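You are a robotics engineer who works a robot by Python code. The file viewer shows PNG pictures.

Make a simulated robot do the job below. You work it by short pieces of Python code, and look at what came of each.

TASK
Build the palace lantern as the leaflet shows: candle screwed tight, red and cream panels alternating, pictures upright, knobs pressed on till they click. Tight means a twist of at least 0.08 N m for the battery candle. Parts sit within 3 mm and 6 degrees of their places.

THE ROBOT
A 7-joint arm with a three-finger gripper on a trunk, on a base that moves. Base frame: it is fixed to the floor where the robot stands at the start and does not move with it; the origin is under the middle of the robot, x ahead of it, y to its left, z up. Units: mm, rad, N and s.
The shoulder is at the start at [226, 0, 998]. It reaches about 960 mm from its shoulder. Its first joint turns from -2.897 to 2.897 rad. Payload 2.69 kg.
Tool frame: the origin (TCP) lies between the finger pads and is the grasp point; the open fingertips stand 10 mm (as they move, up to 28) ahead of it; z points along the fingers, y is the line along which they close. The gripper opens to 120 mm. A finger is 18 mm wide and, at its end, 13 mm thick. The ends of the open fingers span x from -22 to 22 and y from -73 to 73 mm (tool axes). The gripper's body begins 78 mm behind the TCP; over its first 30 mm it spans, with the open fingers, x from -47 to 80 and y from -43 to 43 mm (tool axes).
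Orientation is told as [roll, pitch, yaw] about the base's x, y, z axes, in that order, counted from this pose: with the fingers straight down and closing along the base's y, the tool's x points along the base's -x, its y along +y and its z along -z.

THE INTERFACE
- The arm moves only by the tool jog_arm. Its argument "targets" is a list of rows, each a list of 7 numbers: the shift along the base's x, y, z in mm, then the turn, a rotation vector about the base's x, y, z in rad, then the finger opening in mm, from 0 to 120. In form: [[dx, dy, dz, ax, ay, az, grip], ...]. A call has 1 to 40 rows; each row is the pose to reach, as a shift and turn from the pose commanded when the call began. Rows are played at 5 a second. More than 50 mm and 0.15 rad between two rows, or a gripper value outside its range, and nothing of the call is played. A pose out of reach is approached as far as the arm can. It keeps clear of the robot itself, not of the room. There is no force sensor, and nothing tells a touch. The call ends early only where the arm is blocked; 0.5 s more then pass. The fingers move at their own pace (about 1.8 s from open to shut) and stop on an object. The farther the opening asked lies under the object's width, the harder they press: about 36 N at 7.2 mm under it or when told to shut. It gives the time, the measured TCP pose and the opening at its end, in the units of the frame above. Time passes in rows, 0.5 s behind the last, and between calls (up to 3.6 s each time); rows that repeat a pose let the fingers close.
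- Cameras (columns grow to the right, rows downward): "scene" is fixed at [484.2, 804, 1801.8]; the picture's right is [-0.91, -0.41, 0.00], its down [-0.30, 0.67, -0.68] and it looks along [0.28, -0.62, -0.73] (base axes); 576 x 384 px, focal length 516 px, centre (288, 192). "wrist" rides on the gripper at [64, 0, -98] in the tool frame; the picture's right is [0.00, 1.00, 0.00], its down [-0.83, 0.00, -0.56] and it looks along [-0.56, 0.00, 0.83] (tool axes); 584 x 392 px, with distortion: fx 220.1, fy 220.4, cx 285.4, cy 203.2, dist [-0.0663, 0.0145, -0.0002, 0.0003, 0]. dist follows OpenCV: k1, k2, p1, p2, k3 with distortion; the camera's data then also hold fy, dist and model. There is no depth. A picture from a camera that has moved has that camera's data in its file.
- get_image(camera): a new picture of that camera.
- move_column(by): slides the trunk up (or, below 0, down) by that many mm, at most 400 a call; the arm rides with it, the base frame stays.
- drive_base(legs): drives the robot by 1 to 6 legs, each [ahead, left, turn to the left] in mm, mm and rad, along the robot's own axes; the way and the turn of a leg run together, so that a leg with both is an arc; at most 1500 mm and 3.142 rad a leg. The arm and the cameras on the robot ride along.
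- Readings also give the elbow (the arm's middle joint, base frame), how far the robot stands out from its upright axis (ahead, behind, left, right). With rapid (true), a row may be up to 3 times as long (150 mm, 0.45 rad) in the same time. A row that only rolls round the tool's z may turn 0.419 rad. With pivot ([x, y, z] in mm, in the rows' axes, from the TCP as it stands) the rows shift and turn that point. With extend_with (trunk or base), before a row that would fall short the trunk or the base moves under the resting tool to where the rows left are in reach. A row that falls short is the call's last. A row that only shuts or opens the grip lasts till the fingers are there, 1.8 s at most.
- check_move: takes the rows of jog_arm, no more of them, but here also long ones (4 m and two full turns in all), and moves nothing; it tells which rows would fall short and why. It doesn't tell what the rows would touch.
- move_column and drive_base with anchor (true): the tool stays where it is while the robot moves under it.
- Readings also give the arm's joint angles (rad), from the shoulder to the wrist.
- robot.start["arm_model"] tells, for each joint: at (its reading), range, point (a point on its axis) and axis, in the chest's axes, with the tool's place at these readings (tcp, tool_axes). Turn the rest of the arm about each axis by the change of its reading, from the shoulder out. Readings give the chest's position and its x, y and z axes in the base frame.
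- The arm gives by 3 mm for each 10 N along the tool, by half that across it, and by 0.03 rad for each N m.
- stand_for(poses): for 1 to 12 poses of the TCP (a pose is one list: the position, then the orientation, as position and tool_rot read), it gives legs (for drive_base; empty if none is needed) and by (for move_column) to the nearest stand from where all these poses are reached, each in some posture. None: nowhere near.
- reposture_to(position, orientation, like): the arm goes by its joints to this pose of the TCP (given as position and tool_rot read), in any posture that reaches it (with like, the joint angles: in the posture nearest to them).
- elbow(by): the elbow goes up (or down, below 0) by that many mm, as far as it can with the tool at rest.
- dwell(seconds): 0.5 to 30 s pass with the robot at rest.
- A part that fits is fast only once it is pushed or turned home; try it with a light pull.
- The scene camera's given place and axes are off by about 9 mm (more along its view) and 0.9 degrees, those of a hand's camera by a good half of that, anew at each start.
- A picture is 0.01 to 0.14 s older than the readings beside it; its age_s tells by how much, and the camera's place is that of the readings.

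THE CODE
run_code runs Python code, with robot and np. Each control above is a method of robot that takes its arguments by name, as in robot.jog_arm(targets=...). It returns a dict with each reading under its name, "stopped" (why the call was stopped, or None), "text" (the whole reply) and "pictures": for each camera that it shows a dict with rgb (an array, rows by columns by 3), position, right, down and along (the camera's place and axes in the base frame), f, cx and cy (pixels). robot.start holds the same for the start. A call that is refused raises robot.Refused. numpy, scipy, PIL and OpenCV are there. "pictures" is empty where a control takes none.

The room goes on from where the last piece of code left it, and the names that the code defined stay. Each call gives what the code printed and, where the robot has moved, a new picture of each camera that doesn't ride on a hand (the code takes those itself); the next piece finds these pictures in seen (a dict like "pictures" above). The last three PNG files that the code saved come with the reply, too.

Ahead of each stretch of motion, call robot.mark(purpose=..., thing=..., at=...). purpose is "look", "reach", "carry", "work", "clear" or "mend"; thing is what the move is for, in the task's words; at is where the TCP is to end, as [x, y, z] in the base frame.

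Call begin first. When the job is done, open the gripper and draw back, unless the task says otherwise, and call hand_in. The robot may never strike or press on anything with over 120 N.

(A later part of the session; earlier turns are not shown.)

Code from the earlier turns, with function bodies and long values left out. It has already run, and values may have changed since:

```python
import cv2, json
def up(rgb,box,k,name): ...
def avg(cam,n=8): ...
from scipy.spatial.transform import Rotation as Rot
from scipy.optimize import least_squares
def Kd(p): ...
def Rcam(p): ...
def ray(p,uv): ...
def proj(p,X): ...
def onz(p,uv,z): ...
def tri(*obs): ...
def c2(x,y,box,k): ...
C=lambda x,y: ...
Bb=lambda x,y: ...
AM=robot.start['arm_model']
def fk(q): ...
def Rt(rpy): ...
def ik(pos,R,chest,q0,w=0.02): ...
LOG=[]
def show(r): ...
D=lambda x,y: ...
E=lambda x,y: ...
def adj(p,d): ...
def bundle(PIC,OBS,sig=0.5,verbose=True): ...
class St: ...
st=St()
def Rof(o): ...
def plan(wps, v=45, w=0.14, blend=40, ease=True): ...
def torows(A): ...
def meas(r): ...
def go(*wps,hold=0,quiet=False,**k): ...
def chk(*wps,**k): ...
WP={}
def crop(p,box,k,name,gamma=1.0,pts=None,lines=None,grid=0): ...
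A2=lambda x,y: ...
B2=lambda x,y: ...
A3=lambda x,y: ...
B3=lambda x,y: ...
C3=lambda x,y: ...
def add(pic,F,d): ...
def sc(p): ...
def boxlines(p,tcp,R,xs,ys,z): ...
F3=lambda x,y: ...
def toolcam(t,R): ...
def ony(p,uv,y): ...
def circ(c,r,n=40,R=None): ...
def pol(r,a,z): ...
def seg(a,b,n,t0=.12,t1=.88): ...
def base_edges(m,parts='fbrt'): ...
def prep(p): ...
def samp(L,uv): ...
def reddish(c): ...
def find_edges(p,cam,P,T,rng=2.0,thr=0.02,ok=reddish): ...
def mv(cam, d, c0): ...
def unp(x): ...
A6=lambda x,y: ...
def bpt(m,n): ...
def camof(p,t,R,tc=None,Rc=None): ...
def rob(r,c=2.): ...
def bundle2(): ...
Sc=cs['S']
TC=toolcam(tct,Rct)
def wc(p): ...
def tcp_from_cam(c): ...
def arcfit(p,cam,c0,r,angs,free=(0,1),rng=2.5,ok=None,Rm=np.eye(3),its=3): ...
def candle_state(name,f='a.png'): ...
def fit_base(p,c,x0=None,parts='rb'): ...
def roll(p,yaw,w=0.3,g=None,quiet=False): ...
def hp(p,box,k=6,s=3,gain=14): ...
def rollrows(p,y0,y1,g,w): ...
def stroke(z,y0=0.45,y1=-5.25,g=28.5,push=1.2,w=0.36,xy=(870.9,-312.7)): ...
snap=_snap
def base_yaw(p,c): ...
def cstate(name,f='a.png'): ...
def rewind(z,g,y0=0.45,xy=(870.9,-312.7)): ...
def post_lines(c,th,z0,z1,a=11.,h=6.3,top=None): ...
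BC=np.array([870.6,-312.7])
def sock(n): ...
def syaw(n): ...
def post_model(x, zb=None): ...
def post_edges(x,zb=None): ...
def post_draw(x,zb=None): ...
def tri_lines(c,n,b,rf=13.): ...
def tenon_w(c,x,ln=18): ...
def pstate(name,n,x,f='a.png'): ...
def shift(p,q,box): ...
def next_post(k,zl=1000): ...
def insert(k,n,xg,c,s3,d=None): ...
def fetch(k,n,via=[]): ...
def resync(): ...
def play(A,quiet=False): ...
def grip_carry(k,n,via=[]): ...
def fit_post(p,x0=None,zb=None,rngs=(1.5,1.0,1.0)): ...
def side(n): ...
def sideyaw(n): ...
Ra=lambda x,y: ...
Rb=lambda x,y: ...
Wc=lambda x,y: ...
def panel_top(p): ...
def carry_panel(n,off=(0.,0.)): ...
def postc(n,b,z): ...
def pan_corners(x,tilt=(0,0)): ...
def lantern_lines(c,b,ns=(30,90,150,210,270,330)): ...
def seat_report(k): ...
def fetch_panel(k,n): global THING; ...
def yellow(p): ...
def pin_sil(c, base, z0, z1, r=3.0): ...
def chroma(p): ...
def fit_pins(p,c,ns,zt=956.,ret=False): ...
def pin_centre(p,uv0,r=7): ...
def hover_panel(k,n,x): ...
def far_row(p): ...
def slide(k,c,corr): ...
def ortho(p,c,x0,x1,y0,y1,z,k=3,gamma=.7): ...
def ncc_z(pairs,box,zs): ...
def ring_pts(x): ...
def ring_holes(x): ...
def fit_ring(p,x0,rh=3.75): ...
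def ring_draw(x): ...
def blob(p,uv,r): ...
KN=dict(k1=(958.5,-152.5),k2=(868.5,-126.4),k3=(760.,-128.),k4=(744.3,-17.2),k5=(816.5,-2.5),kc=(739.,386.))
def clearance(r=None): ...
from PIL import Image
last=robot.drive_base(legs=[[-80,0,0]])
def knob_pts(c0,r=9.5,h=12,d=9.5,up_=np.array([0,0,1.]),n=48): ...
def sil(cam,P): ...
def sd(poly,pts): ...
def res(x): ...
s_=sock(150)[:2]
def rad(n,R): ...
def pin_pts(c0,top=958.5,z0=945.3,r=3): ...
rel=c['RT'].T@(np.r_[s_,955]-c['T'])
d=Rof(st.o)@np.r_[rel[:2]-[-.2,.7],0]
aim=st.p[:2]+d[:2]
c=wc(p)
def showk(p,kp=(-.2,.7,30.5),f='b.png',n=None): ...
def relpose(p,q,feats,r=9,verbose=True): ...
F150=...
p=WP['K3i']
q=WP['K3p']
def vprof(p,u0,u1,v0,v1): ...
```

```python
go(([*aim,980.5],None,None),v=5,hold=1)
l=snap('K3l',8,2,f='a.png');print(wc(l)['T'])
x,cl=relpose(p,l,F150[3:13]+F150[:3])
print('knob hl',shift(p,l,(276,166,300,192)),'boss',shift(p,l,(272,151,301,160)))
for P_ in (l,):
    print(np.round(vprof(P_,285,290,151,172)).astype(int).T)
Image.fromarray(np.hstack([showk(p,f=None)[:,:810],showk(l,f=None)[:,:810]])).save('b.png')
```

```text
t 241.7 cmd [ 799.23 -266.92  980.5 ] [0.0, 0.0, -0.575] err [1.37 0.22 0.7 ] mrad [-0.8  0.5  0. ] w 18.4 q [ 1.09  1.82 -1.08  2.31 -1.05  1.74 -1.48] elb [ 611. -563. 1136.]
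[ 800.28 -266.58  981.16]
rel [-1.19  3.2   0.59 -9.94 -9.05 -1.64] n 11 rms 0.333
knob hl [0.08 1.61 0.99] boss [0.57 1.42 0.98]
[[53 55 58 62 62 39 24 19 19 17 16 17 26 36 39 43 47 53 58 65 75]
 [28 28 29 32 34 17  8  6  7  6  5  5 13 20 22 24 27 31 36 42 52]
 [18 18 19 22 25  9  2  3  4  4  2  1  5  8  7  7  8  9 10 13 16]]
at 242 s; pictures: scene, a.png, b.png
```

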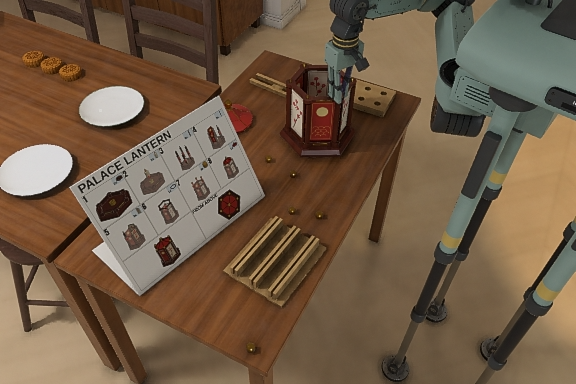

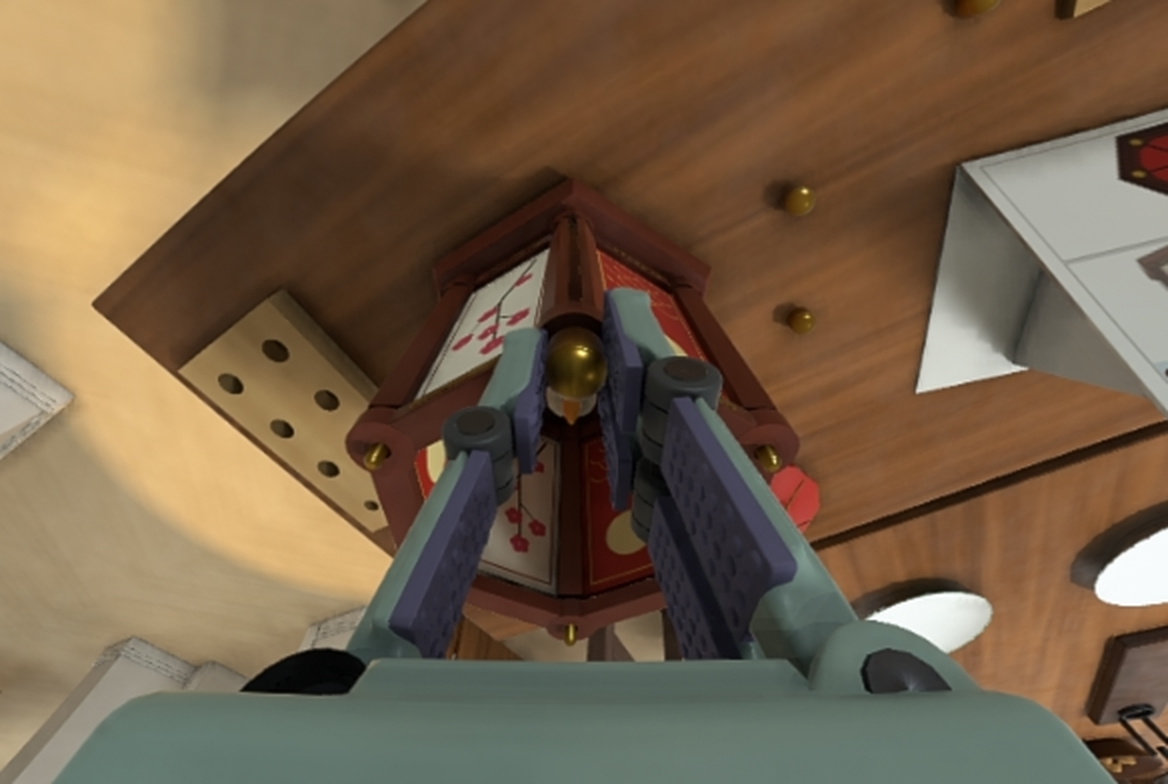

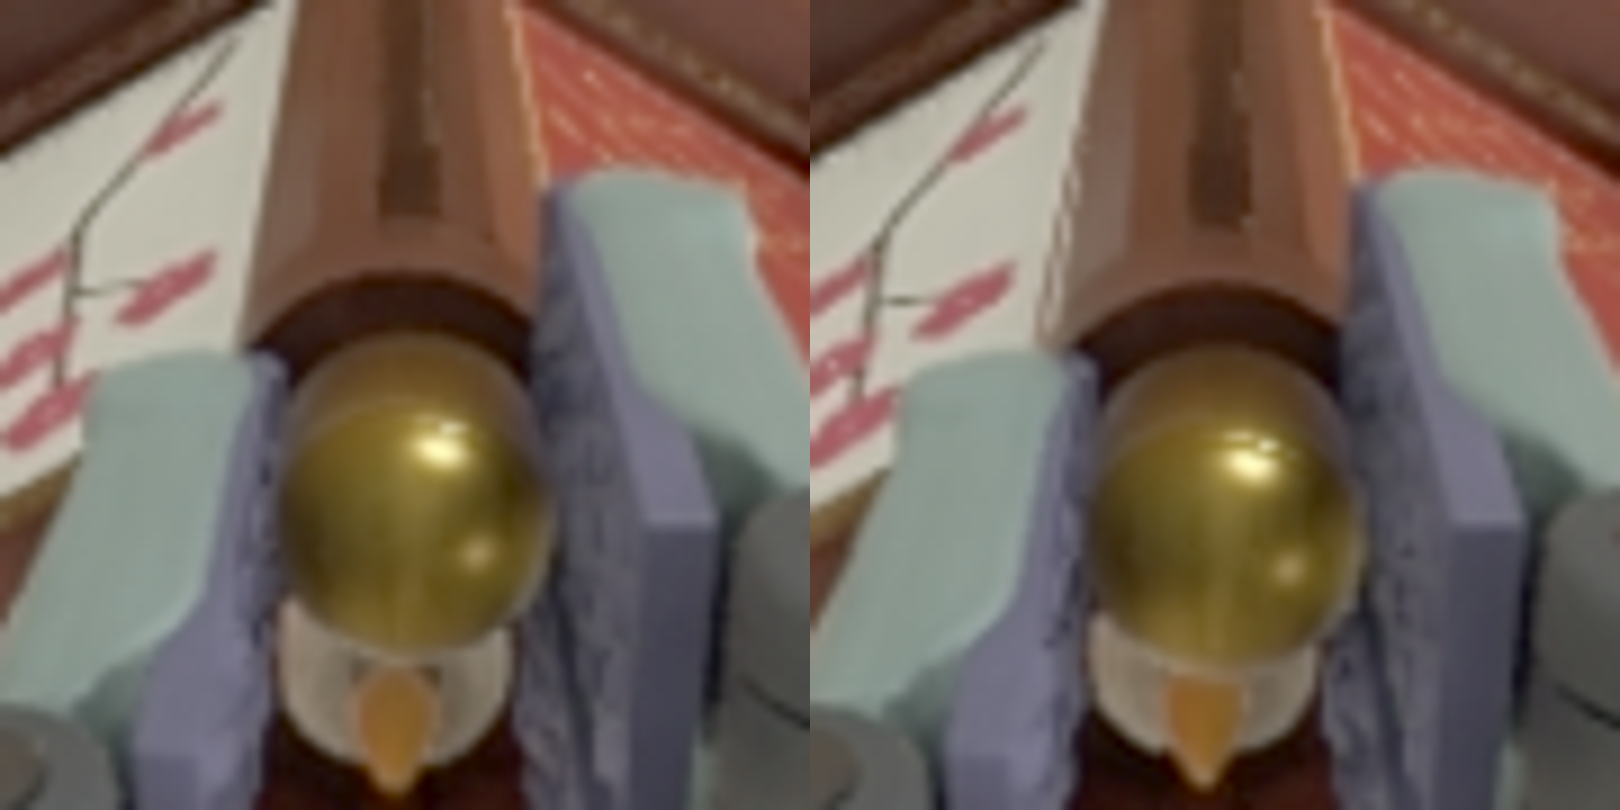

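```python
FS=[((137,176),780),((114,192),780),((163,200),780),((140,215),780),((163,235),780),((285,92),757),((400,100),756),((401,160),756),((48,151),746.7),((461,195),747),((483,82),747),((218,135),757),((353,135),757),((510,183),747),((570,80),830),((139,148),775),((90,187),775),((535,130),860)]
for nm in ('K3p','K3l'):
    print(nm);relpose(p,WP[nm],FS)
for a_,b_ in (('K3g','K3s'),('K3s','K3i'),('K3i','K3p'),('K3p','K3l')):
    print(a_,b_,shift(WP[a_],WP[b_],(280,168,298,190)).round(2),'finger',shift(WP[a_],WP[b_],(225,205,250,225)).round(2))
print([ (np.round(L_[0],1) if hasattr(L_,'__len__') else L_) for L_ in LOG[-3:]] if 0 else LOG[-3:])
```

```text
K3p
rel [-0.13 -0.28 -2.32  1.72 -2.63 -1.9 ] n 17 rms 0.112
K3l
rel [ 0.08 -0.14  1.93  0.39 -0.57 -0.48] n 18 rms 0.1
K3g K3s [ 0.12 -0.22  0.96] finger [0.52 0.45 0.71]
K3s K3i [0.01 0.06 1.  ] finger [0.05 0.09 0.57]
K3i K3p [0.08 1.63 0.99] finger [ 0.28 -0.08  0.96]
K3p K3l [ 0.   -0.03  1.  ] finger [-0.02  0.04  0.99]
[(array([ 799.23, -266.92,  978.  ]), array([ 0.  ,  0.  , -0.57]), array([ 0.67,  0.62, -0.3 ]), array([-0.,  0.,  0.]), 18.4), (array([ 799.23, -266.92,  968.5 ]), array([ 0.  ,  0.  , -0.57]), array([0.17, 1.52, 7.6 ]), array([-0., -0., -0.]), 18.4), (array([ 799.23, -266.92,  980.5 ]), array([ 0.  ,  0.  , -0.57]), array([1.37, 0.22, 0.7 ]), array([-0.,  0.,  0.]), 18.4)]
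at 242 s; pictures: none, as the robot has not moved
```

```python
go(([*aim,972.5],None,None),v=4)
go((None,None,28),quiet=True)
a2=aim+(Rof(st.o)@[0,2,0])[:2]
go(([*aim,992],None,28),([*a2,999],None,26),v=20,blend=3)
go((None,None,0),hold=1)
t0=snap('K3t0',8,2,f='a.png');print(wc(t0)['T'])
showk(t0,kp=(-.2,-1.3,52),n=150);
print(relpose(p,t0,FS[:1]) if 0 else '')
```

```text
t 242.7 cmd [ 799.23 -266.92  972.5 ] [0.0, 0.0, -0.575] err [0.67 0.62 3.9 ] mrad [-0.2 -2.2  0. ] w 18.4 q [ 1.09  1.81 -1.09  2.31 -1.07  1.74 -1.48] elb [ 610. -564. 1133.]
t 245.2 cmd [ 800.32 -265.24  999.  ] [0.0, 0.0, -0.575] err [-0.02  1.04 -0.4 ] mrad [0. 0. 1.] w 25.8 q [ 1.08  1.84 -1.04  2.28 -1.02  1.77 -1.48] elb [ 611. -559. 1144.]
t 246.4 cmd [ 800.32 -265.24  999.  ] [0.0, 0.0, -0.575] err [-0.12  0.94 -0.4 ] mrad [0. 0. 1.] w 0.0 q [ 1.08  1.84 -1.04  2.28 -1.02  1.77 -1.48] elb [ 611. -559. 1144.]
[ 800.55 -263.72  998.32]
at 246 s; pictures: scene, a.png, b.png
```

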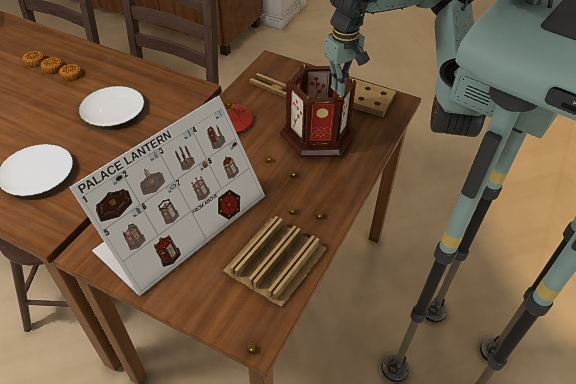

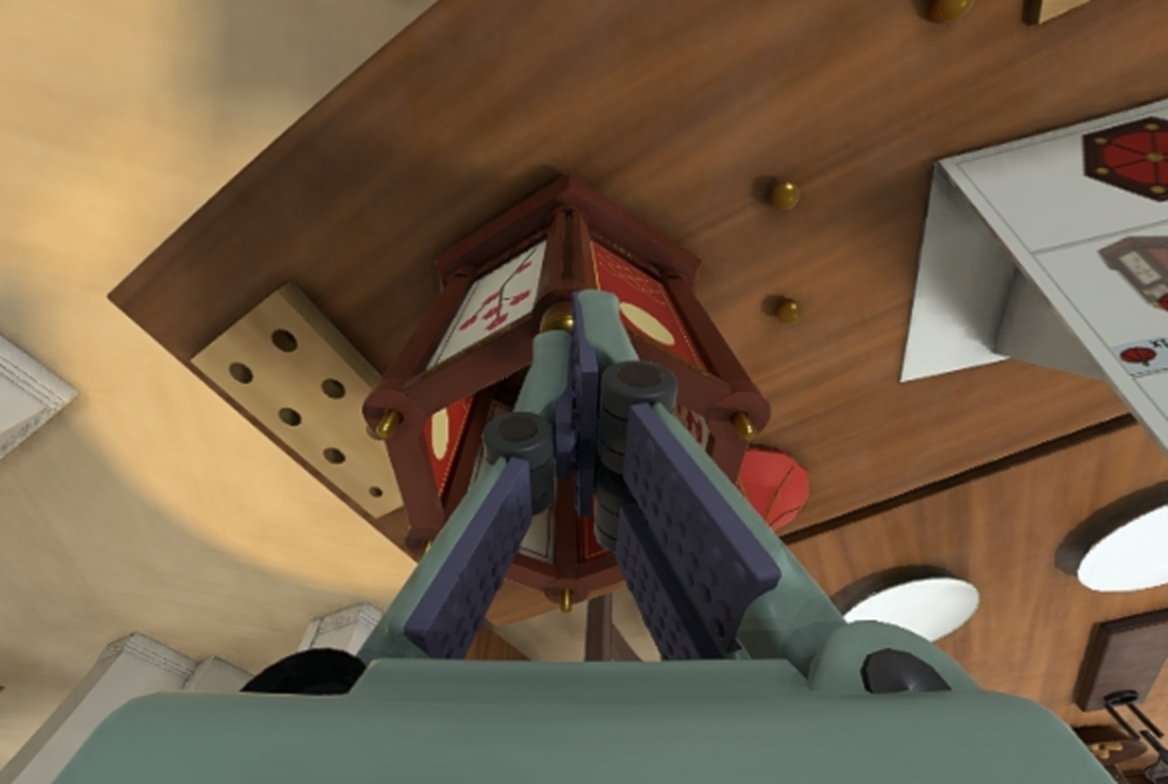

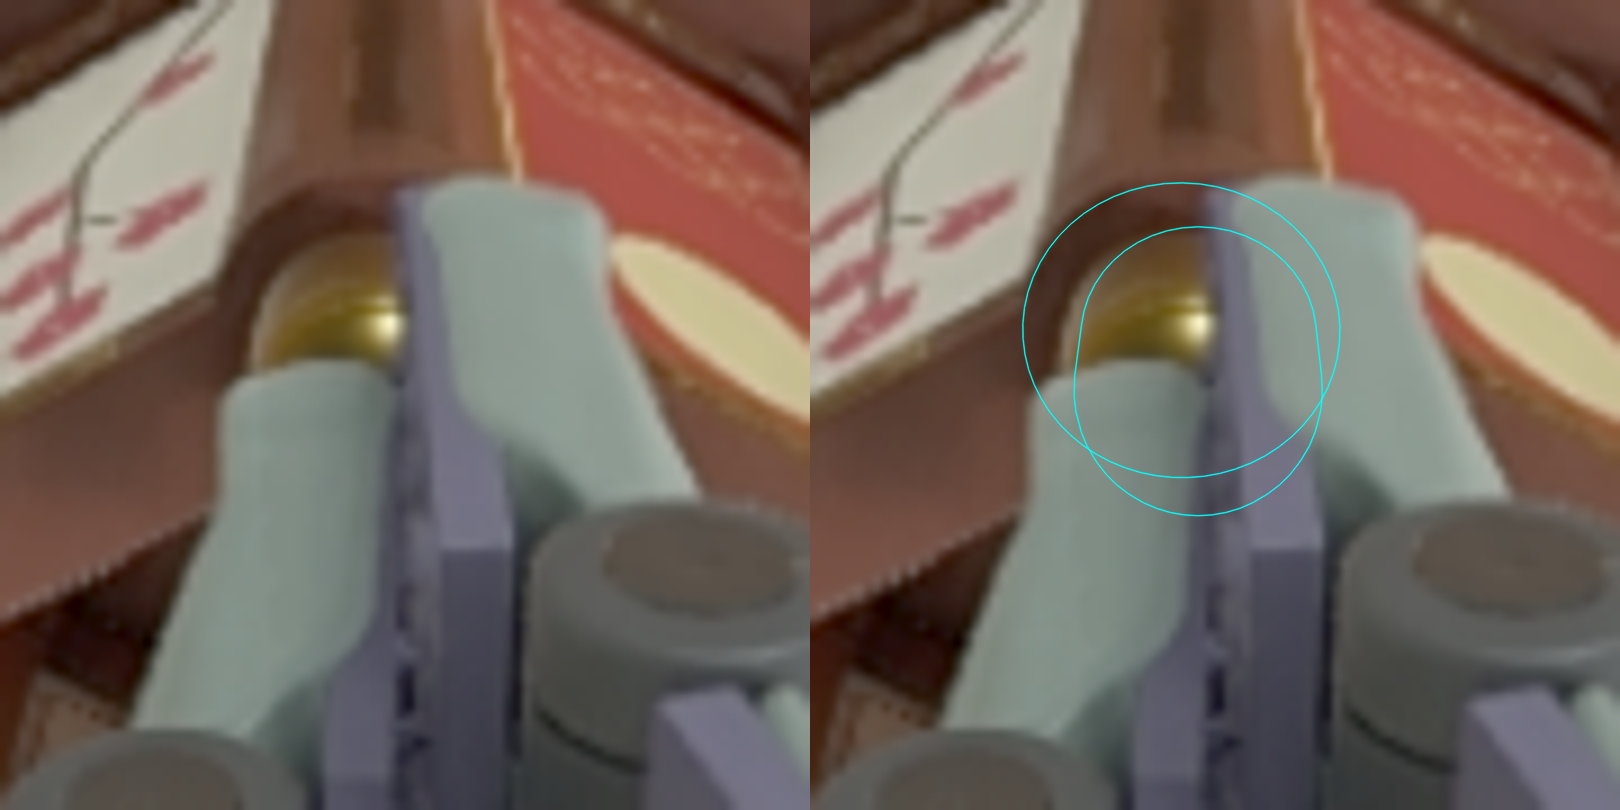

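```python
go(([*a2,990.5],None,0),v=5)
t1=snap('K3t1',8,2,f=None);print(wc(t1)['T'])
go(([*a2,978.5],None,0),v=4,hold=1)
t2=snap('K3t2',8,2,f='a.png');print(wc(t2)['T'])
Image.fromarray(np.hstack([showk(t_,f=None)[:,135:675] for t_ in (t0,t1,t2)])).save('b.png')
c0_=wc(p)
def feats_for(q,base=p,F=FS):
    cb=wc(base);cq=wc(q);return [(proj(cq,onz(cb,uv,z))[0],z) for uv,z in F]
F1=feats_for(t1,F=FS+F150[:3])
relpose(t1,t0,F1);relpose(t1,t2,F1)
for P_ in (t0,t1,t2):
    print(np.round(vprof(P_,280,284,140,165)).astype(int).T[:2])
```

```text
t 247.3 cmd [ 800.32 -265.24  990.5 ] [0.0, 0.0, -0.575] err [1.28 1.04 3.3 ] mrad [ 1.7 -1.1  1. ] w 0.0 q [ 1.08  1.83 -1.05  2.28 -1.03  1.76 -1.48] elb [ 614. -561. 1141.]
[ 801.37 -263.87  994.1 ]
t 248.7 cmd [ 800.32 -265.24  978.5 ] [0.0, 0.0, -0.575] err [ 0.98  1.54 15.  ] mrad [ -0.4 -11.7   0. ] w 0.0 q [ 1.08  1.83 -1.06  2.29 -1.04  1.76 -1.48] elb [ 613. -560. 1144.]
[ 801.17 -263.63  993.71]
rel [-0.21  0.54  4.69 -1.    1.3   0.39] n 20 rms 0.158
rel [-0.31  0.41 -0.24 -1.65 -5.6  -1.82] n 21 rms 0.086
[[57 60 63 64 58 52 50 44 35 31 34 46 49 52 54 58 64 66 78 71 88 88 74 56 45]
 [31 32 34 35 30 24 24 21 14 12 15 26 28 29 32 36 43 45 59 52 71 71 58 44 38]]
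[[49 58 64 68 72 72 64 58 58 51 38 32 30 40 47 50 52 56 59 66 64 70 79 92 88]
 [25 31 35 36 38 38 31 27 29 25 16 13 11 20 26 27 29 32 37 45 44 51 60 74 75]]
[[43 46 54 58 62 65 61 55 55 51 43 36 30 39 48 49 52 56 60 66 64 82 94 90 91]
 [22 22 28 30 32 34 31 26 26 25 20 16 10 20 26 27 29 32 37 46 44 62 74 72 78]]
at 249 s; pictures: scene, a.png, b.png
```

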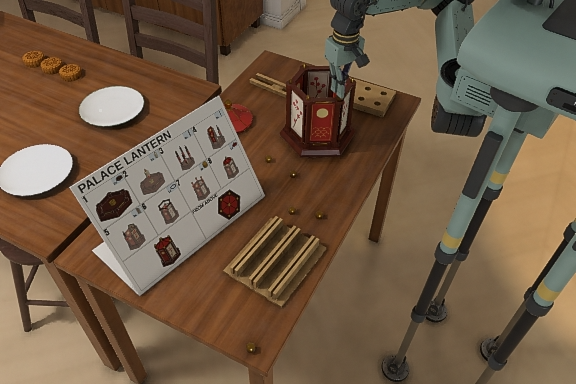

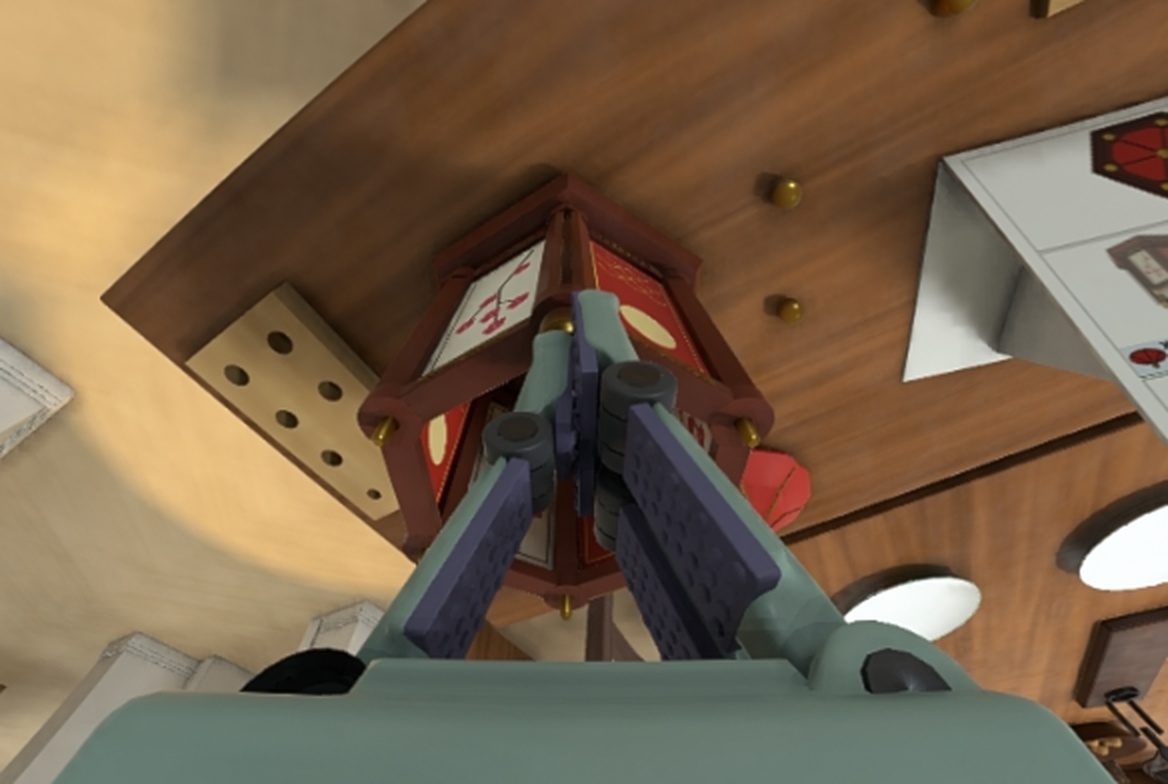

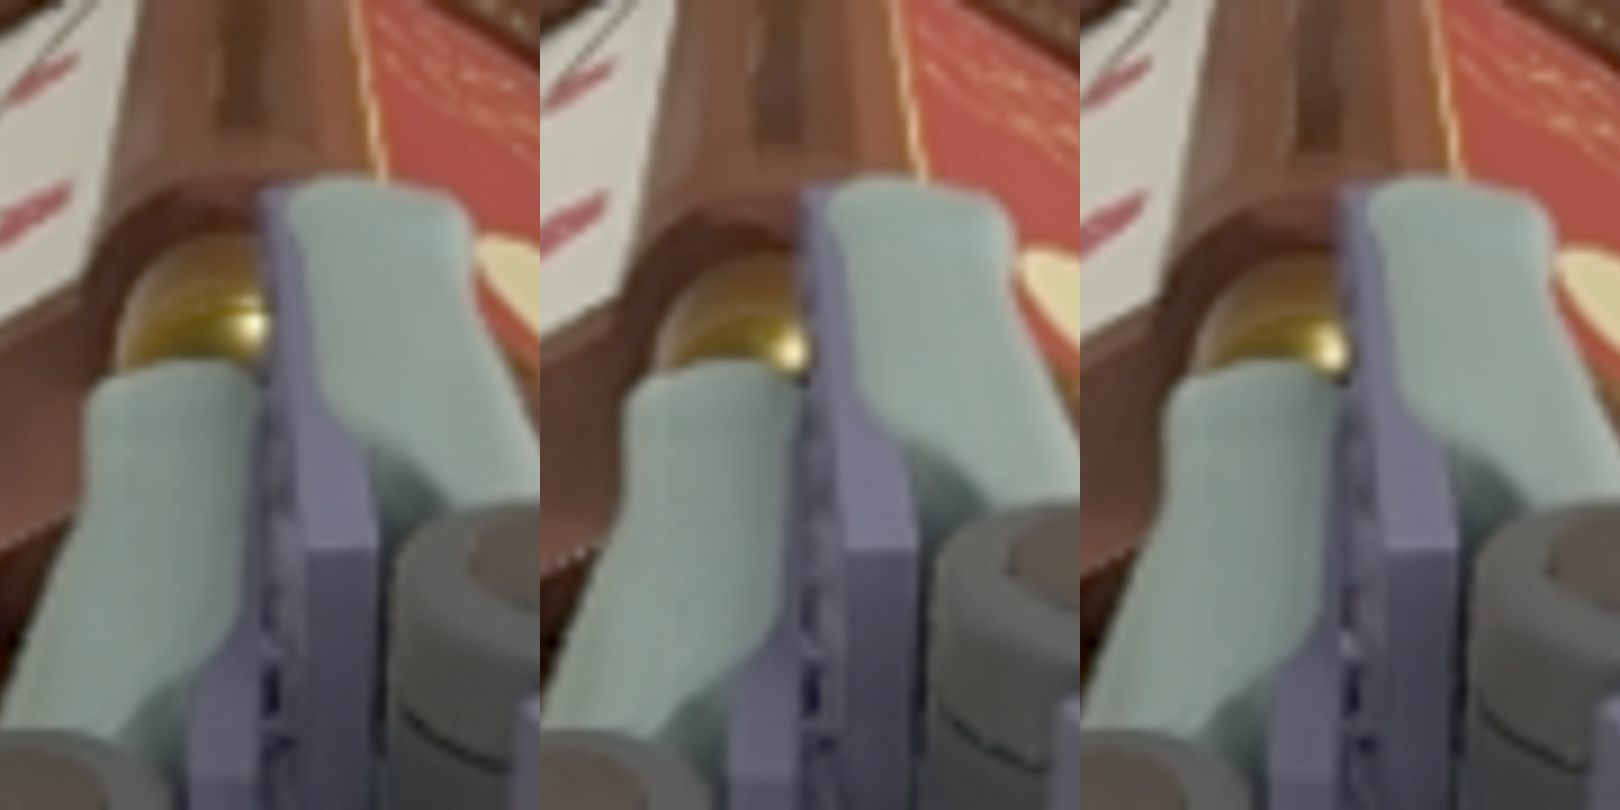

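```python
def fkw(q,r=None):
    r=r or last;A=np.array(r['chest axes']).T;ch=np.array(r['chest position']);t,R,pts=fk(q);return A@t+ch,A@R,[A@x+ch for x in pts]
def jac(q):
    t,R,_=fkw(q);J=np.zeros((6,7))
    for i in range(7):
        d=np.zeros(7);d[i]=1e-5;t2,R2,_=fkw(q+d);J[:3,i]=(t2-t)/1e-5;J[3:,i]=Rot.from_matrix(R2@R.T).as_rotvec()/1e-5
    return J
QA=np.array(AM['at'])
def simik(q,pts,yaws,g=0,qn=QA,step=10):
    q=np.array(q,float);t,R,_=fkw(q);out=[];y0=yaws[0]
    for P,y in zip(pts,yaws[1:]):
        t0_=fkw(q)[0];n=int(np.linalg.norm(np.array(P)-t0_)/step)+2
        for u in np.linspace(0,1,n)[1:]:
            for it in range(2):
                t,R,_=fkw(q);e=np.r_[t0_+(np.array(P)-t0_)*u-t,Rot.from_matrix(Rof([0,0,y0+(y-y0)*u])@R.T).as_rotvec()];J=jac(q);Ji=np.linalg.pinv(J)
                q=q+Ji@e+(g*(np.eye(7)-Ji@J)@(qn-q) if it==0 else 0)
        y0=y;out.append(q.copy())
    return out
def clr(q): 
    r=dict(last);r['joint angles']=q;return clearance(r)
q0=[0.696,1.95,-1.018,2.313,-0.92,1.682,-1.049]
path=[[760,-128,885],[760,-128,812],[760,-130,777],[772,-165,1022],[799.5,-266,1021],[799.5,-266,978]]
for g in (0,.01,.03):
    print(g);[print(q_.round(2),fkw(q_)[2][3].round(0)) for q_ in simik(q0,path,[-.575]*7,g)]
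```

```text
0
[ 0.68  1.84 -1.34  2.48 -1.22  1.49 -0.99] [ 730. -488. 1137.]
[ 0.64  1.78 -1.58  2.52 -1.46  1.39 -0.94] [ 745. -485. 1106.]
[ 0.63  1.74 -1.7   2.52 -1.58  1.36 -0.92] [ 751. -483. 1089.]
[ 0.81  1.94 -0.99  2.28 -0.9   1.73 -1.18] [ 681. -507. 1180.]
[ 1.02  1.79 -0.97  2.23 -1.01  1.88 -1.45] [ 626. -557. 1130.]
[ 1.04  1.73 -1.06  2.31 -1.09  1.83 -1.44] [ 624. -564. 1107.]
0.01
[ 0.67  1.82 -1.33  2.48 -1.23  1.52 -0.98] [ 733. -489. 1128.]
[ 0.64  1.73 -1.57  2.52 -1.47  1.44 -0.93] [ 747. -487. 1090.]
[ 0.63  1.68 -1.68  2.52 -1.59  1.42 -0.92] [ 751. -487. 1069.]
[ 0.76  1.86 -0.96  2.28 -0.94  1.8  -1.12] [ 701. -505. 1155.]
[ 0.96  1.7  -0.93  2.23 -1.04  1.97 -1.39] [ 648. -555. 1100.]
[ 0.98  1.63 -1.01  2.31 -1.13  1.93 -1.38] [ 645. -561. 1071.]
0.03
[ 0.66  1.77 -1.32  2.48 -1.25  1.57 -0.96] [ 739. -489. 1111.]
[ 0.64  1.65 -1.54  2.52 -1.5   1.52 -0.93] [ 749. -489. 1063.]
[ 0.64  1.59 -1.65  2.52 -1.62  1.5  -0.93] [ 750. -491. 1038.]
[ 0.7   1.78 -0.93  2.28 -0.97  1.88 -1.06] [ 721. -499. 1128.]
[ 0.9   1.62 -0.89  2.23 -1.06  2.06 -1.33] [ 668. -549. 1073.]
[ 0.92  1.54 -0.97  2.31 -1.16  2.03 -1.34] [ 663. -554. 1042.]
at 249 s; pictures: none, as the robot has not moved
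```

```python
def swivel(q,dz):
    q=np.array(q,float);z0=fkw(q)[2][3][2];t0_,R0,_=fkw(q)
    for i in range(400):
        J=jac(q);n=np.linalg.svd(J)[2][-1];g=(fkw(q+n*1e-3)[2][3][2]-fkw(q)[2][3][2])
        q2=q+n*np.sign(g)*.01;t,R,_=fkw(q2);q2+=np.linalg.pinv(J)@np.r_[t0_-t,Rot.from_matrix(R0@R.T).as_rotvec()]
        if q2[1]>2.14 or fkw(q2)[2][3][2]-z0>dz:break
        q=q2
    return q
qc=np.array(last['joint angles'])
for dz in (0,60,100):
    qq=swivel(qc,dz) if dz else qc
    print('dz',dz,qq.round(2))
    for k in ('k1','k2','k4','k5','kc'):
        o=simik(qq,[[*KN[k],1010],[*KN[k],850],[*KN[k],777]],[-.575]*4)
        print('  ',k,[clr(x_) for x_ in o],o[-1].round(2),fkw(o[-1])[2][3].round(0))
```

```text
dz 0 [ 1.08  1.83 -1.06  2.29 -1.04  1.76 -1.48]
   k1 [np.float64(193.0), np.float64(120.0), np.float64(54.0)] [ 0.53  1.67 -1.69  1.92 -1.52  1.42 -1.43] [ 775. -460. 1064.]
   k2 [np.float64(214.0), np.float64(127.0), np.float64(62.0)] [ 0.55  1.75 -1.72  2.2  -1.51  1.34 -1.19] [ 767. -465. 1091.]
   k4 [np.float64(234.0), np.float64(196.0), np.float64(147.0)] [ 0.15  2.03 -1.85  2.38 -1.42  1.06 -0.69] [ 809. -330. 1184.]
   k5 [np.float64(214.0), np.float64(172.0), np.float64(120.0)] [ 0.17  1.9  -1.81  2.17 -1.42  1.19 -0.88] [ 823. -340. 1140.]
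   kc [np.float64(277.0), np.float64(255.0), np.float64(248.0)] [-0.98  1.74 -1.96  0.99 -1.21  1.35 -0.91] [ 737.   31. 1080.]
dz 60 [ 1.18  2.01 -1.12  2.29 -0.96  1.59 -1.59]
   k1 [np.float64(224.0), np.float64(132.0), np.float64(67.0)] [ 0.5   1.84 -1.83  1.92 -1.39  1.25 -1.46] [ 775. -445. 1121.]
   k2 [np.float64(246.0), np.float64(139.0), np.float64(77.0)] [ 0.51  1.96 -1.85  2.2  -1.39  1.13 -1.21] [ 764. -440. 1160.]
   k4 [np.float64(265.0), np.float64(228.0), np.float64(184.0)] [ 0.05  2.27 -2.    2.38 -1.28  0.82 -0.76] [ 777. -287. 1252.]
   k5 [np.float64(247.0), np.float64(203.0), np.float64(155.0)] [ 0.1   2.09 -1.95  2.17 -1.29  0.99 -0.93] [ 805. -310. 1201.]
   kc [np.float64(280.0), np.float64(261.0), np.float64(256.0)] [-1.01  1.8  -2.09  0.99 -1.07  1.29 -0.94] [ 728.   35. 1098.]
dz 100 [ 1.24  2.14 -1.15  2.29 -0.89  1.48 -1.67]
   k1 [np.float64(240.0), np.float64(137.0), np.float64(75.0)] [ 0.46  1.95 -1.92  1.92 -1.29  1.13 -1.48] [ 774. -428. 1156.]
   k2 [np.float64(262.0), np.float64(144.0), np.float64(85.0)] [ 0.46  2.09 -1.94  2.2  -1.3   0.99 -1.25] [ 759. -415. 1201.]
   k4 [np.float64(279.0), np.float64(241.0), np.float64(202.0)] [-0.05  2.4  -2.13  2.38 -1.16  0.67 -0.84] [ 752. -255. 1286.]
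   k5 [np.float64(264.0), np.float64(219.0), np.float64(174.0)] [ 0.03  2.21 -2.06  2.17 -1.19  0.87 -0.98] [ 790. -285. 1235.]
   kc [np.float64(281.0), np.float64(265.0), np.float64(260.0)] [-1.04  1.84 -2.18  0.99 -0.99  1.25 -0.96] [ 721.   37. 1108.]
at 249 s; pictures: none, as the robot has not moved
```

```python
robot.mark(purpose='clear',thing='knob',at=[*a2,1008])
go(([*a2,998],None,0),([a2[0]+5,a2[1]+6,1010],None,20),v=20,blend=5)
robot.mark(purpose='reach',thing='knob',at=[*KN['k1'],777])
last=robot.elbow(by=75);print(last['joint angles'],last['elbow'],last['position'])
p=snap('K1a',8,2,f='a.png')
o=simik(last['joint angles'],[[*KN['k1'],1010],[*KN['k1'],850],[*KN['k1'],777]],[-.575]*4);print([clr(x_) for x_ in o])
go(([KN['k1'][0]-8,KN['k1'][1]-6,1010],None,32),([*KN['k1'],930],None,32),([*KN['k1'],812],None,32),blend=45);print(clearance())
o=simik(last['joint angles'],[[*KN['k1'],777]],[-.575]*2);print([clr(x_) for x_ in o])
p=snap('K1h',8,2,f='b.png')
```

```text
t 249.6 cmd [ 805.32 -259.24 1010.  ] [0.0, 0.0, -0.575] err [-0.22  0.24  0.6 ] mrad [ 2.8  0.6 -1. ] w 20.1 q [ 1.05  1.86 -1.03  2.24 -1.    1.78 -1.47] elb [ 618. -556. 1150.]
[1.176, 2.073, -1.103, 2.243, -0.895, 1.58, -1.618] [573.5, -533.7, 1218.8] [805.3, -258.8, 1010.5]
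[np.float64(230.0), np.float64(134.0), np.float64(70.0)]
t 253.1 cmd [ 958.5 -152.5  812. ] [0.0, 0.0, -0.575] err [1.4 1.8 1.1] mrad [ 1.1  1.7 -1. ] w 31.1 q [ 0.53  1.76 -1.67  1.92 -1.42  1.42 -1.44] elb [ 774. -458. 1098.]
91.0
[np.float64(59.0)]
at 253 s; pictures: scene, a.png, b.png
```

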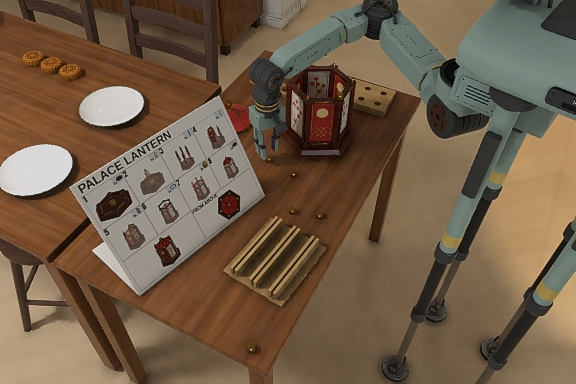

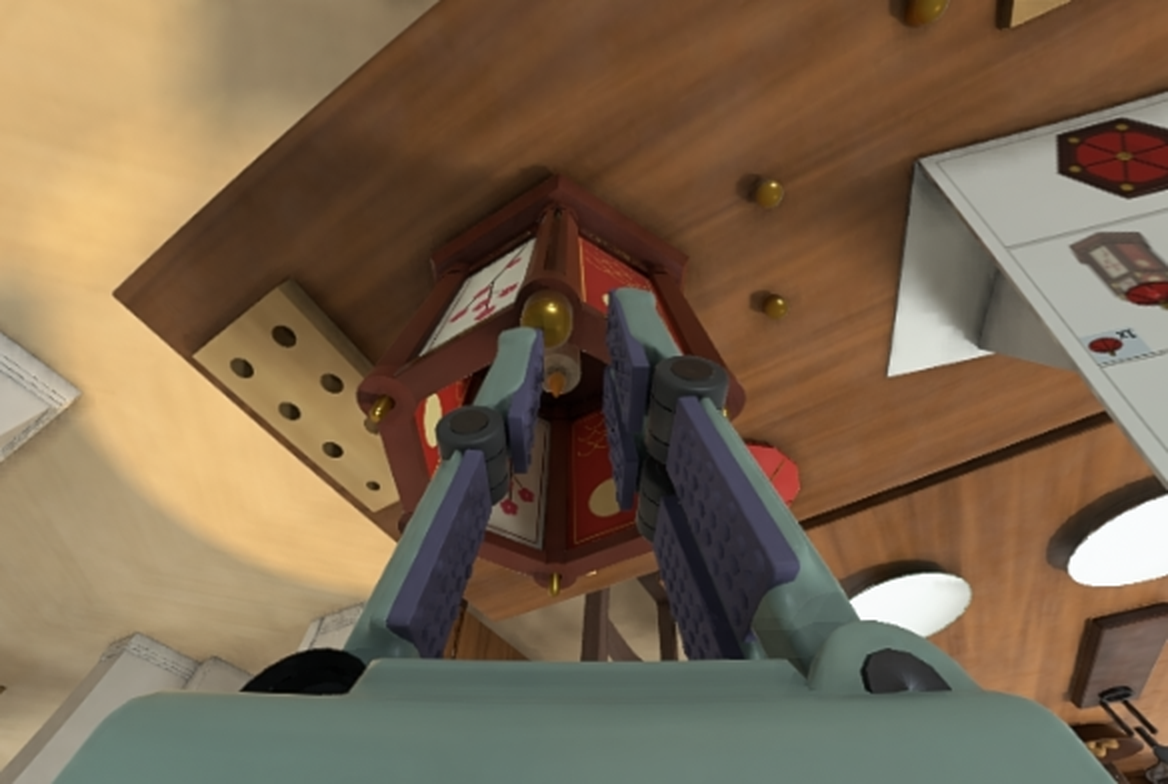

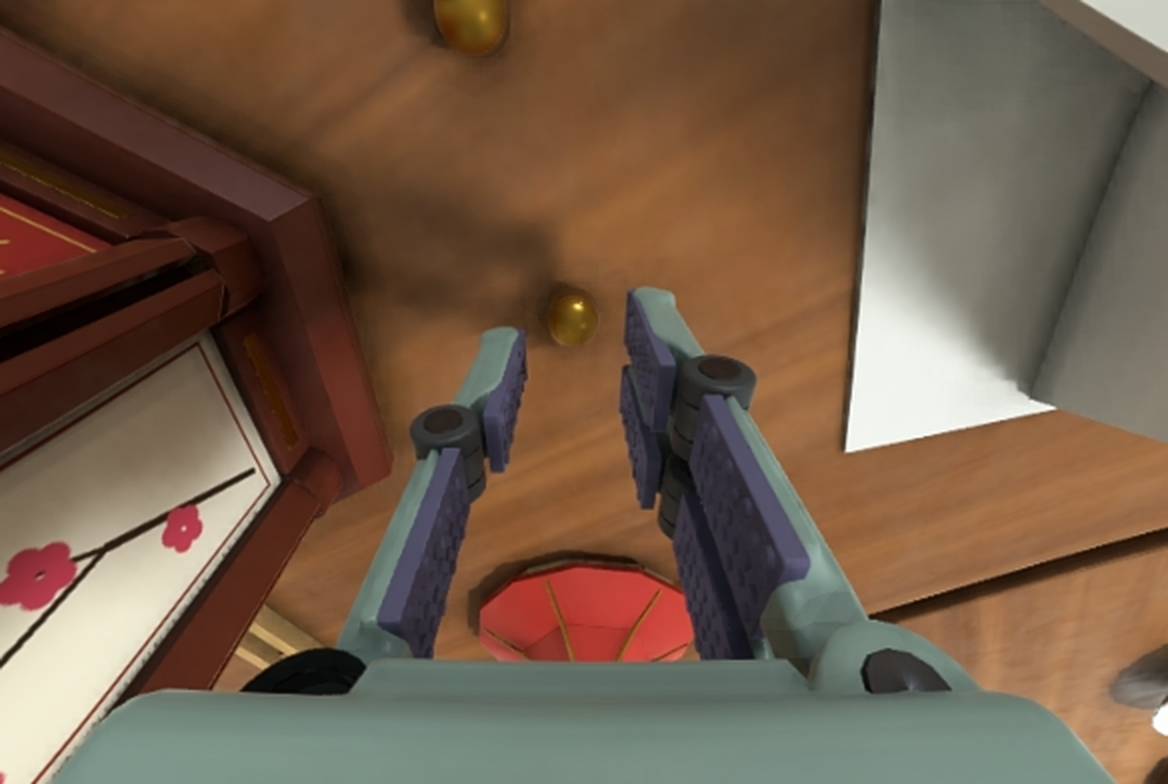

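```python
DONE=[150]
def realclr(q):
    P=fkw(q)[2];chain=[P[3],P[4],P[5]];S=np.concatenate([np.linspace(a,b,40) for a,b in zip(chain[:-1],chain[1:])])
    ob=[[*sock(n)[:2],966.5 if n in DONE else 958.5] for n in range(30,360,60)]
    for n in range(30,360,60):
        a=sock(n)[:2];b=sock((n+60)%360)[:2]
        for t in np.linspace(0,1,10):
            for f in (.9,1,1.12): ob.append([*(BC+(a+(b-a)*t-BC)*f),945.3])
    ob=np.array(ob);Dm=np.linalg.norm(S[:,None]-ob[None],axis=2);i,j=np.unravel_index(Dm.argmin(),Dm.shape)
    return Dm.min().round(0),S[i].round(0),ob[j].round(0)
qn=last['joint angles'];print(realclr(qn),realclr(o[0]))
for dz in (50,100):
    o2=simik(swivel(qn,dz),[[*KN['k1'],777]],[-.575]*2);print(dz,realclr(o2[0]))
s=avg('scene',6);P=fkw(qn)[2];print(np.round(P))
S=np.linspace(P[4],P[5],6);L=[proj(Sc,np.array([P[3],P[4],P[5],P[6]]))]
for X in S:
    v=X-Sc['position'];v/=np.linalg.norm(v);e1=np.cross(v,[0,0,1]);e1/=np.linalg.norm(e1);e2=np.cross(v,e1);a=np.linspace(0,2*np.pi,40)
    L.append(proj(Sc,X+45*(np.outer(np.cos(a),e1)+np.outer(np.sin(a),e2))))
crop(s,(220,0,420,180),6,'a.png',.7,lines=L)
def knob_on_table(p):
    # offset against the reference picture K2 (knob there at tool (-1.72,-2.03,65.56))
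    ref=WP['K2'];s=shift(ref,p,(273,152,296,173));u0=proj(TC,[-1.72,-2.03,65.56-12])[0];zt=wc(p)['T'][2]*.5+st.p[2]*.5-746.7
    o,v=ray(TC,u0+s[:2]);X=o+v*(zt-12-o[2])/v[2];return np.r_[X[:2],zt],s[2]
p=WP['K1h'];rel,cc=knob_on_table(p);print(rel,cc)
uv=proj(TC,rel-[0,0,10])[0];b=(int(uv[0])-30,int(uv[1])-30,int(uv[0])+30,int(uv[1])+30)
crop(p,b,10,'b.png',.6,lines=[sil(TC,knob_pts(rel,9.4,9.5,9.4,np.array([0,0,-1.])))]);
```

```text
(np.float64(114.0), array([ 921., -230., 1062.]), array([ 875., -228.,  958.])) (np.float64(85.0), array([ 922., -230., 1030.]), array([ 875., -228.,  958.]))
50 (np.float64(96.0), array([ 924., -221., 1040.]), array([ 875., -228.,  958.]))
100 (np.float64(106.0), array([ 932., -200., 1043.]), array([ 875., -228.,  958.]))
[[ 496. -235. 1133.]
 [ 496. -235. 1033.]
 [ 571. -309. 1054.]
 [ 772. -458. 1099.]
 [ 854. -370. 1087.]
 [ 959. -152. 1049.]
 [ 959. -152.  979.]]
[-0.33 -0.43 65.86] 0.9152030808403185
at 253 s; pictures: a.png, b.png
```

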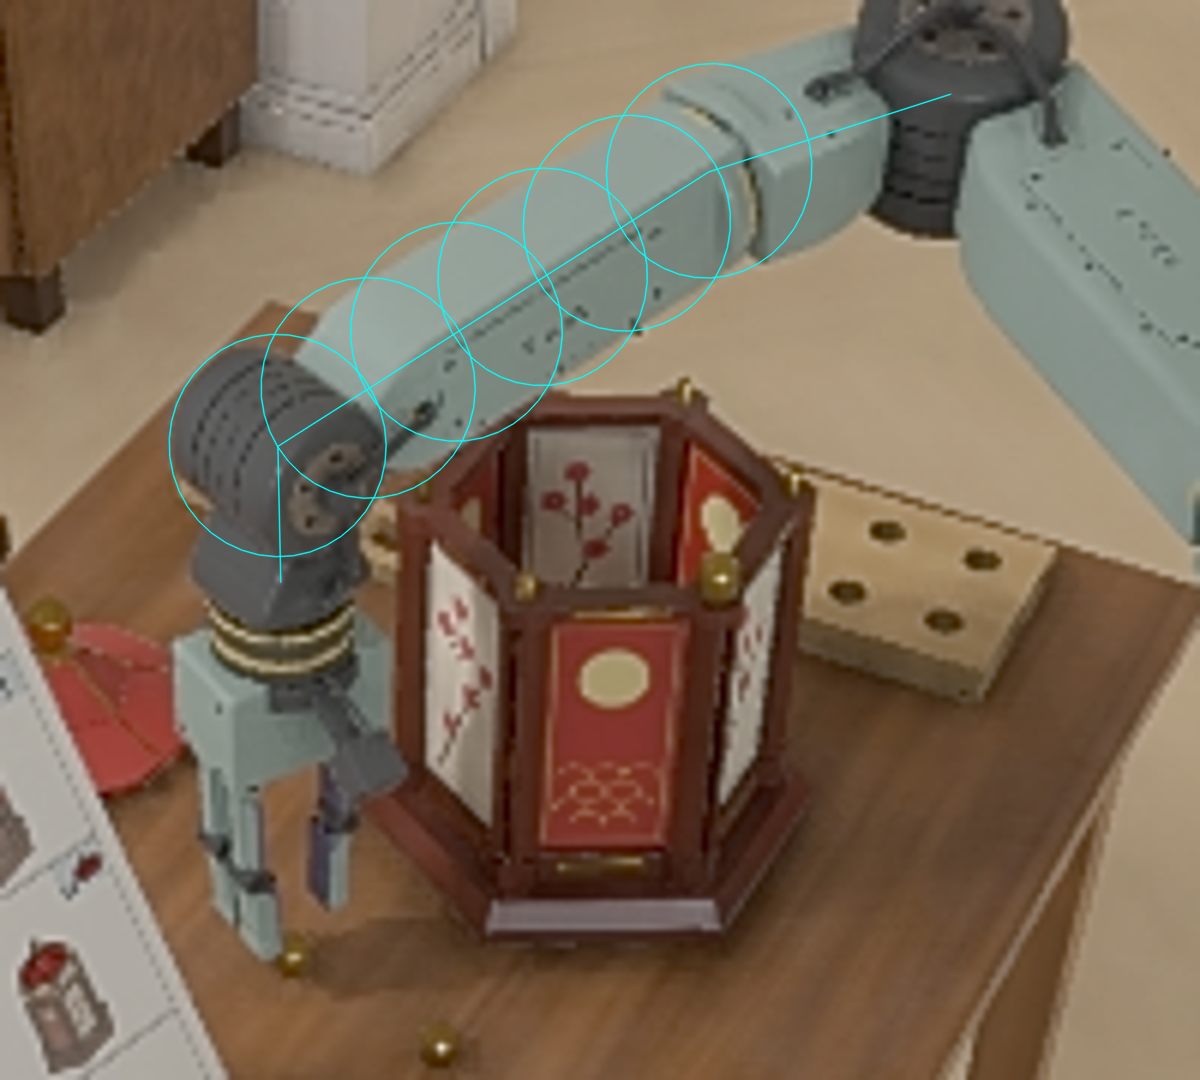

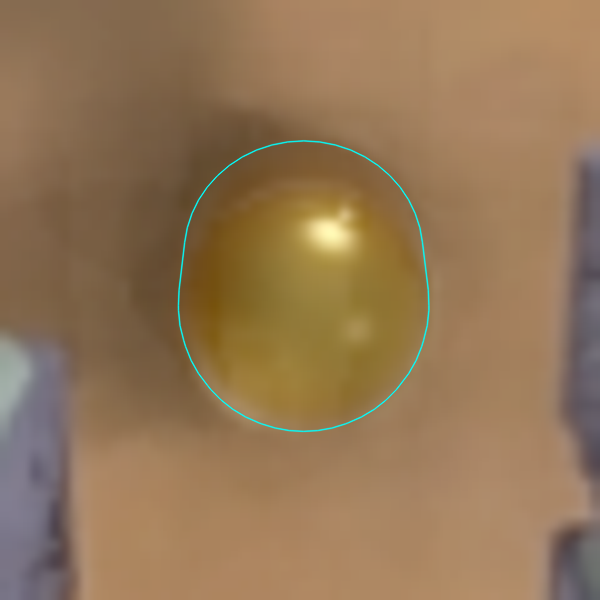

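```python
DN=np.array([0,0,-1.])
def pick(rel,name,z=777.2):
    d=Rof(st.o)@np.r_[rel[:2]-[.2,.5],0];aim=st.p[:2]+d[:2]
    go(([*aim,z],None,30))
    go((None,None,9),hold=3)
    p=snap(name,5,2,f=None);print('in hand vs first knob',shift(WP['K3g'],p,(278,168,299,192)).round(2))
    assert 17<last['width']<20, last['width']
    return p
def pin_fit(p,n):
    c=wc(p);s_=sock(n)[:2];h=sil(c,pin_pts(s_));M=cv2.moments(h.astype(np.float32));u0=np.array([M['m10'],M['m01']])/M['m00']
    return c,s_,u0
def pinblob(p,uv0,ru=7,rv=8):
    f=p['rgb'].astype(float);y=(f[...,1]-f[...,2])/(f.sum(2)+20);u0,v0=int(uv0[0]),int(uv0[1])
    w=np.clip((y[v0-rv:v0+rv+1,u0-ru:u0+ru+1]-.09)/.06,0,1);V,U=np.mgrid[v0-rv:v0+rv+1,u0-ru:u0+ru+1]+.5
    return np.array([(w*U).sum(),(w*V).sum()])/w.sum(),w.sum()
c_,s0,u0=pin_fit(WP['K3s'],150);ub,ar=pinblob(WP['K3s'],u0-[0,1]);print('ref pin',u0,ub,ar);PB0=ub-u0-[-.15,0]
def hover(n,name,f='b.png'):
    p=snap(name,8,2,f='a.png');c,s_,u0=pin_fit(p,n);ub,ar=pinblob(p,u0-[0,1]);ub,ar=pinblob(p,ub-[0,1]);du=ub-PB0-u0
    X=onz(c,proj(c,[*s_,952])[0]+du,952)
    rel=c['RT'].T@(X-c['T']);sk=shift(WP['K3s'],p,(278,170,299,192))
    kp=np.array([-.2-sk[1]/1.5,.7+sk[0]/1.6,30.5])
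    print('pin',X.round(2),'nominal',s_.round(1),'area',ar.round(0),'rel',rel.round(2),'knob',kp.round(2),sk[2].round(2),'T',c['T'].round(1))
    uv=proj(TC,[0.5,0.4,45])[0];b=(int(uv[0])-35,int(uv[1])-35,int(uv[0])+35,int(uv[1])+45)
    L=[sil(TC,knob_pts(kp,9.6,9.7,9.7,DN)),sil(c,pin_pts(X[:2]))]
    Image.fromarray(np.hstack([crop(p,b,10,None,.6),crop(p,b,10,None,.6,lines=L)])).save(f)
    return rel,kp
pick(rel,'K1g',777.0)
s_=sock(30)[:2];robot.mark(purpose='carry',thing='knob',at=[*s_,977])
go(([*st.p[:2],960],None,None),([953,-200,1024],None,None),([*s_,1021],None,None),blend=45)
rel,kp=hover(30,'K1s')
```

```text
ref pin [286.91 154.16] [286.4  153.51] 118.77533471061494
t 253.9 cmd [ 958.44 -153.57  777.  ] [0.0, 0.0, -0.575] err [0.26 0.17 1.4 ] mrad [ 1.1  1.7 -1. ] w 28.6 q [ 0.52  1.72 -1.73  1.92 -1.48  1.37 -1.44] elb [ 777. -456. 1080.]
t 255.7 cmd [ 958.44 -153.57  777.  ] [0.0, 0.0, -0.575] err [0.16 0.27 0.9 ] mrad [ 0.5  0.8 -1. ] w 19.1 q [ 0.52  1.72 -1.73  1.92 -1.48  1.37 -1.44] elb [ 777. -456. 1080.]
in hand vs first knob [-0.48 -1.06  0.98]
t 257.9 cmd [ 946.47 -274.38 1021.  ] [0.0, 0.0, -0.575] err [ 1.53 -0.72  0.7 ] mrad [ 2.2 -0.2 -1. ] w 19.1 q [ 0.83  1.95 -1.27  1.79 -1.13  1.76 -1.74] elb [ 687. -508. 1175.]
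pin [ 947.88 -274.5   952.  ] nominal [ 946.5 -274.4] area 98.0 rel [-0.08 -0.03 70.1 ] knob [ 0.59  0.44 30.5 ] 0.99 T [ 947.8 -274.6 1022.1]
at 258 s; pictures: scene, a.png, b.png
```

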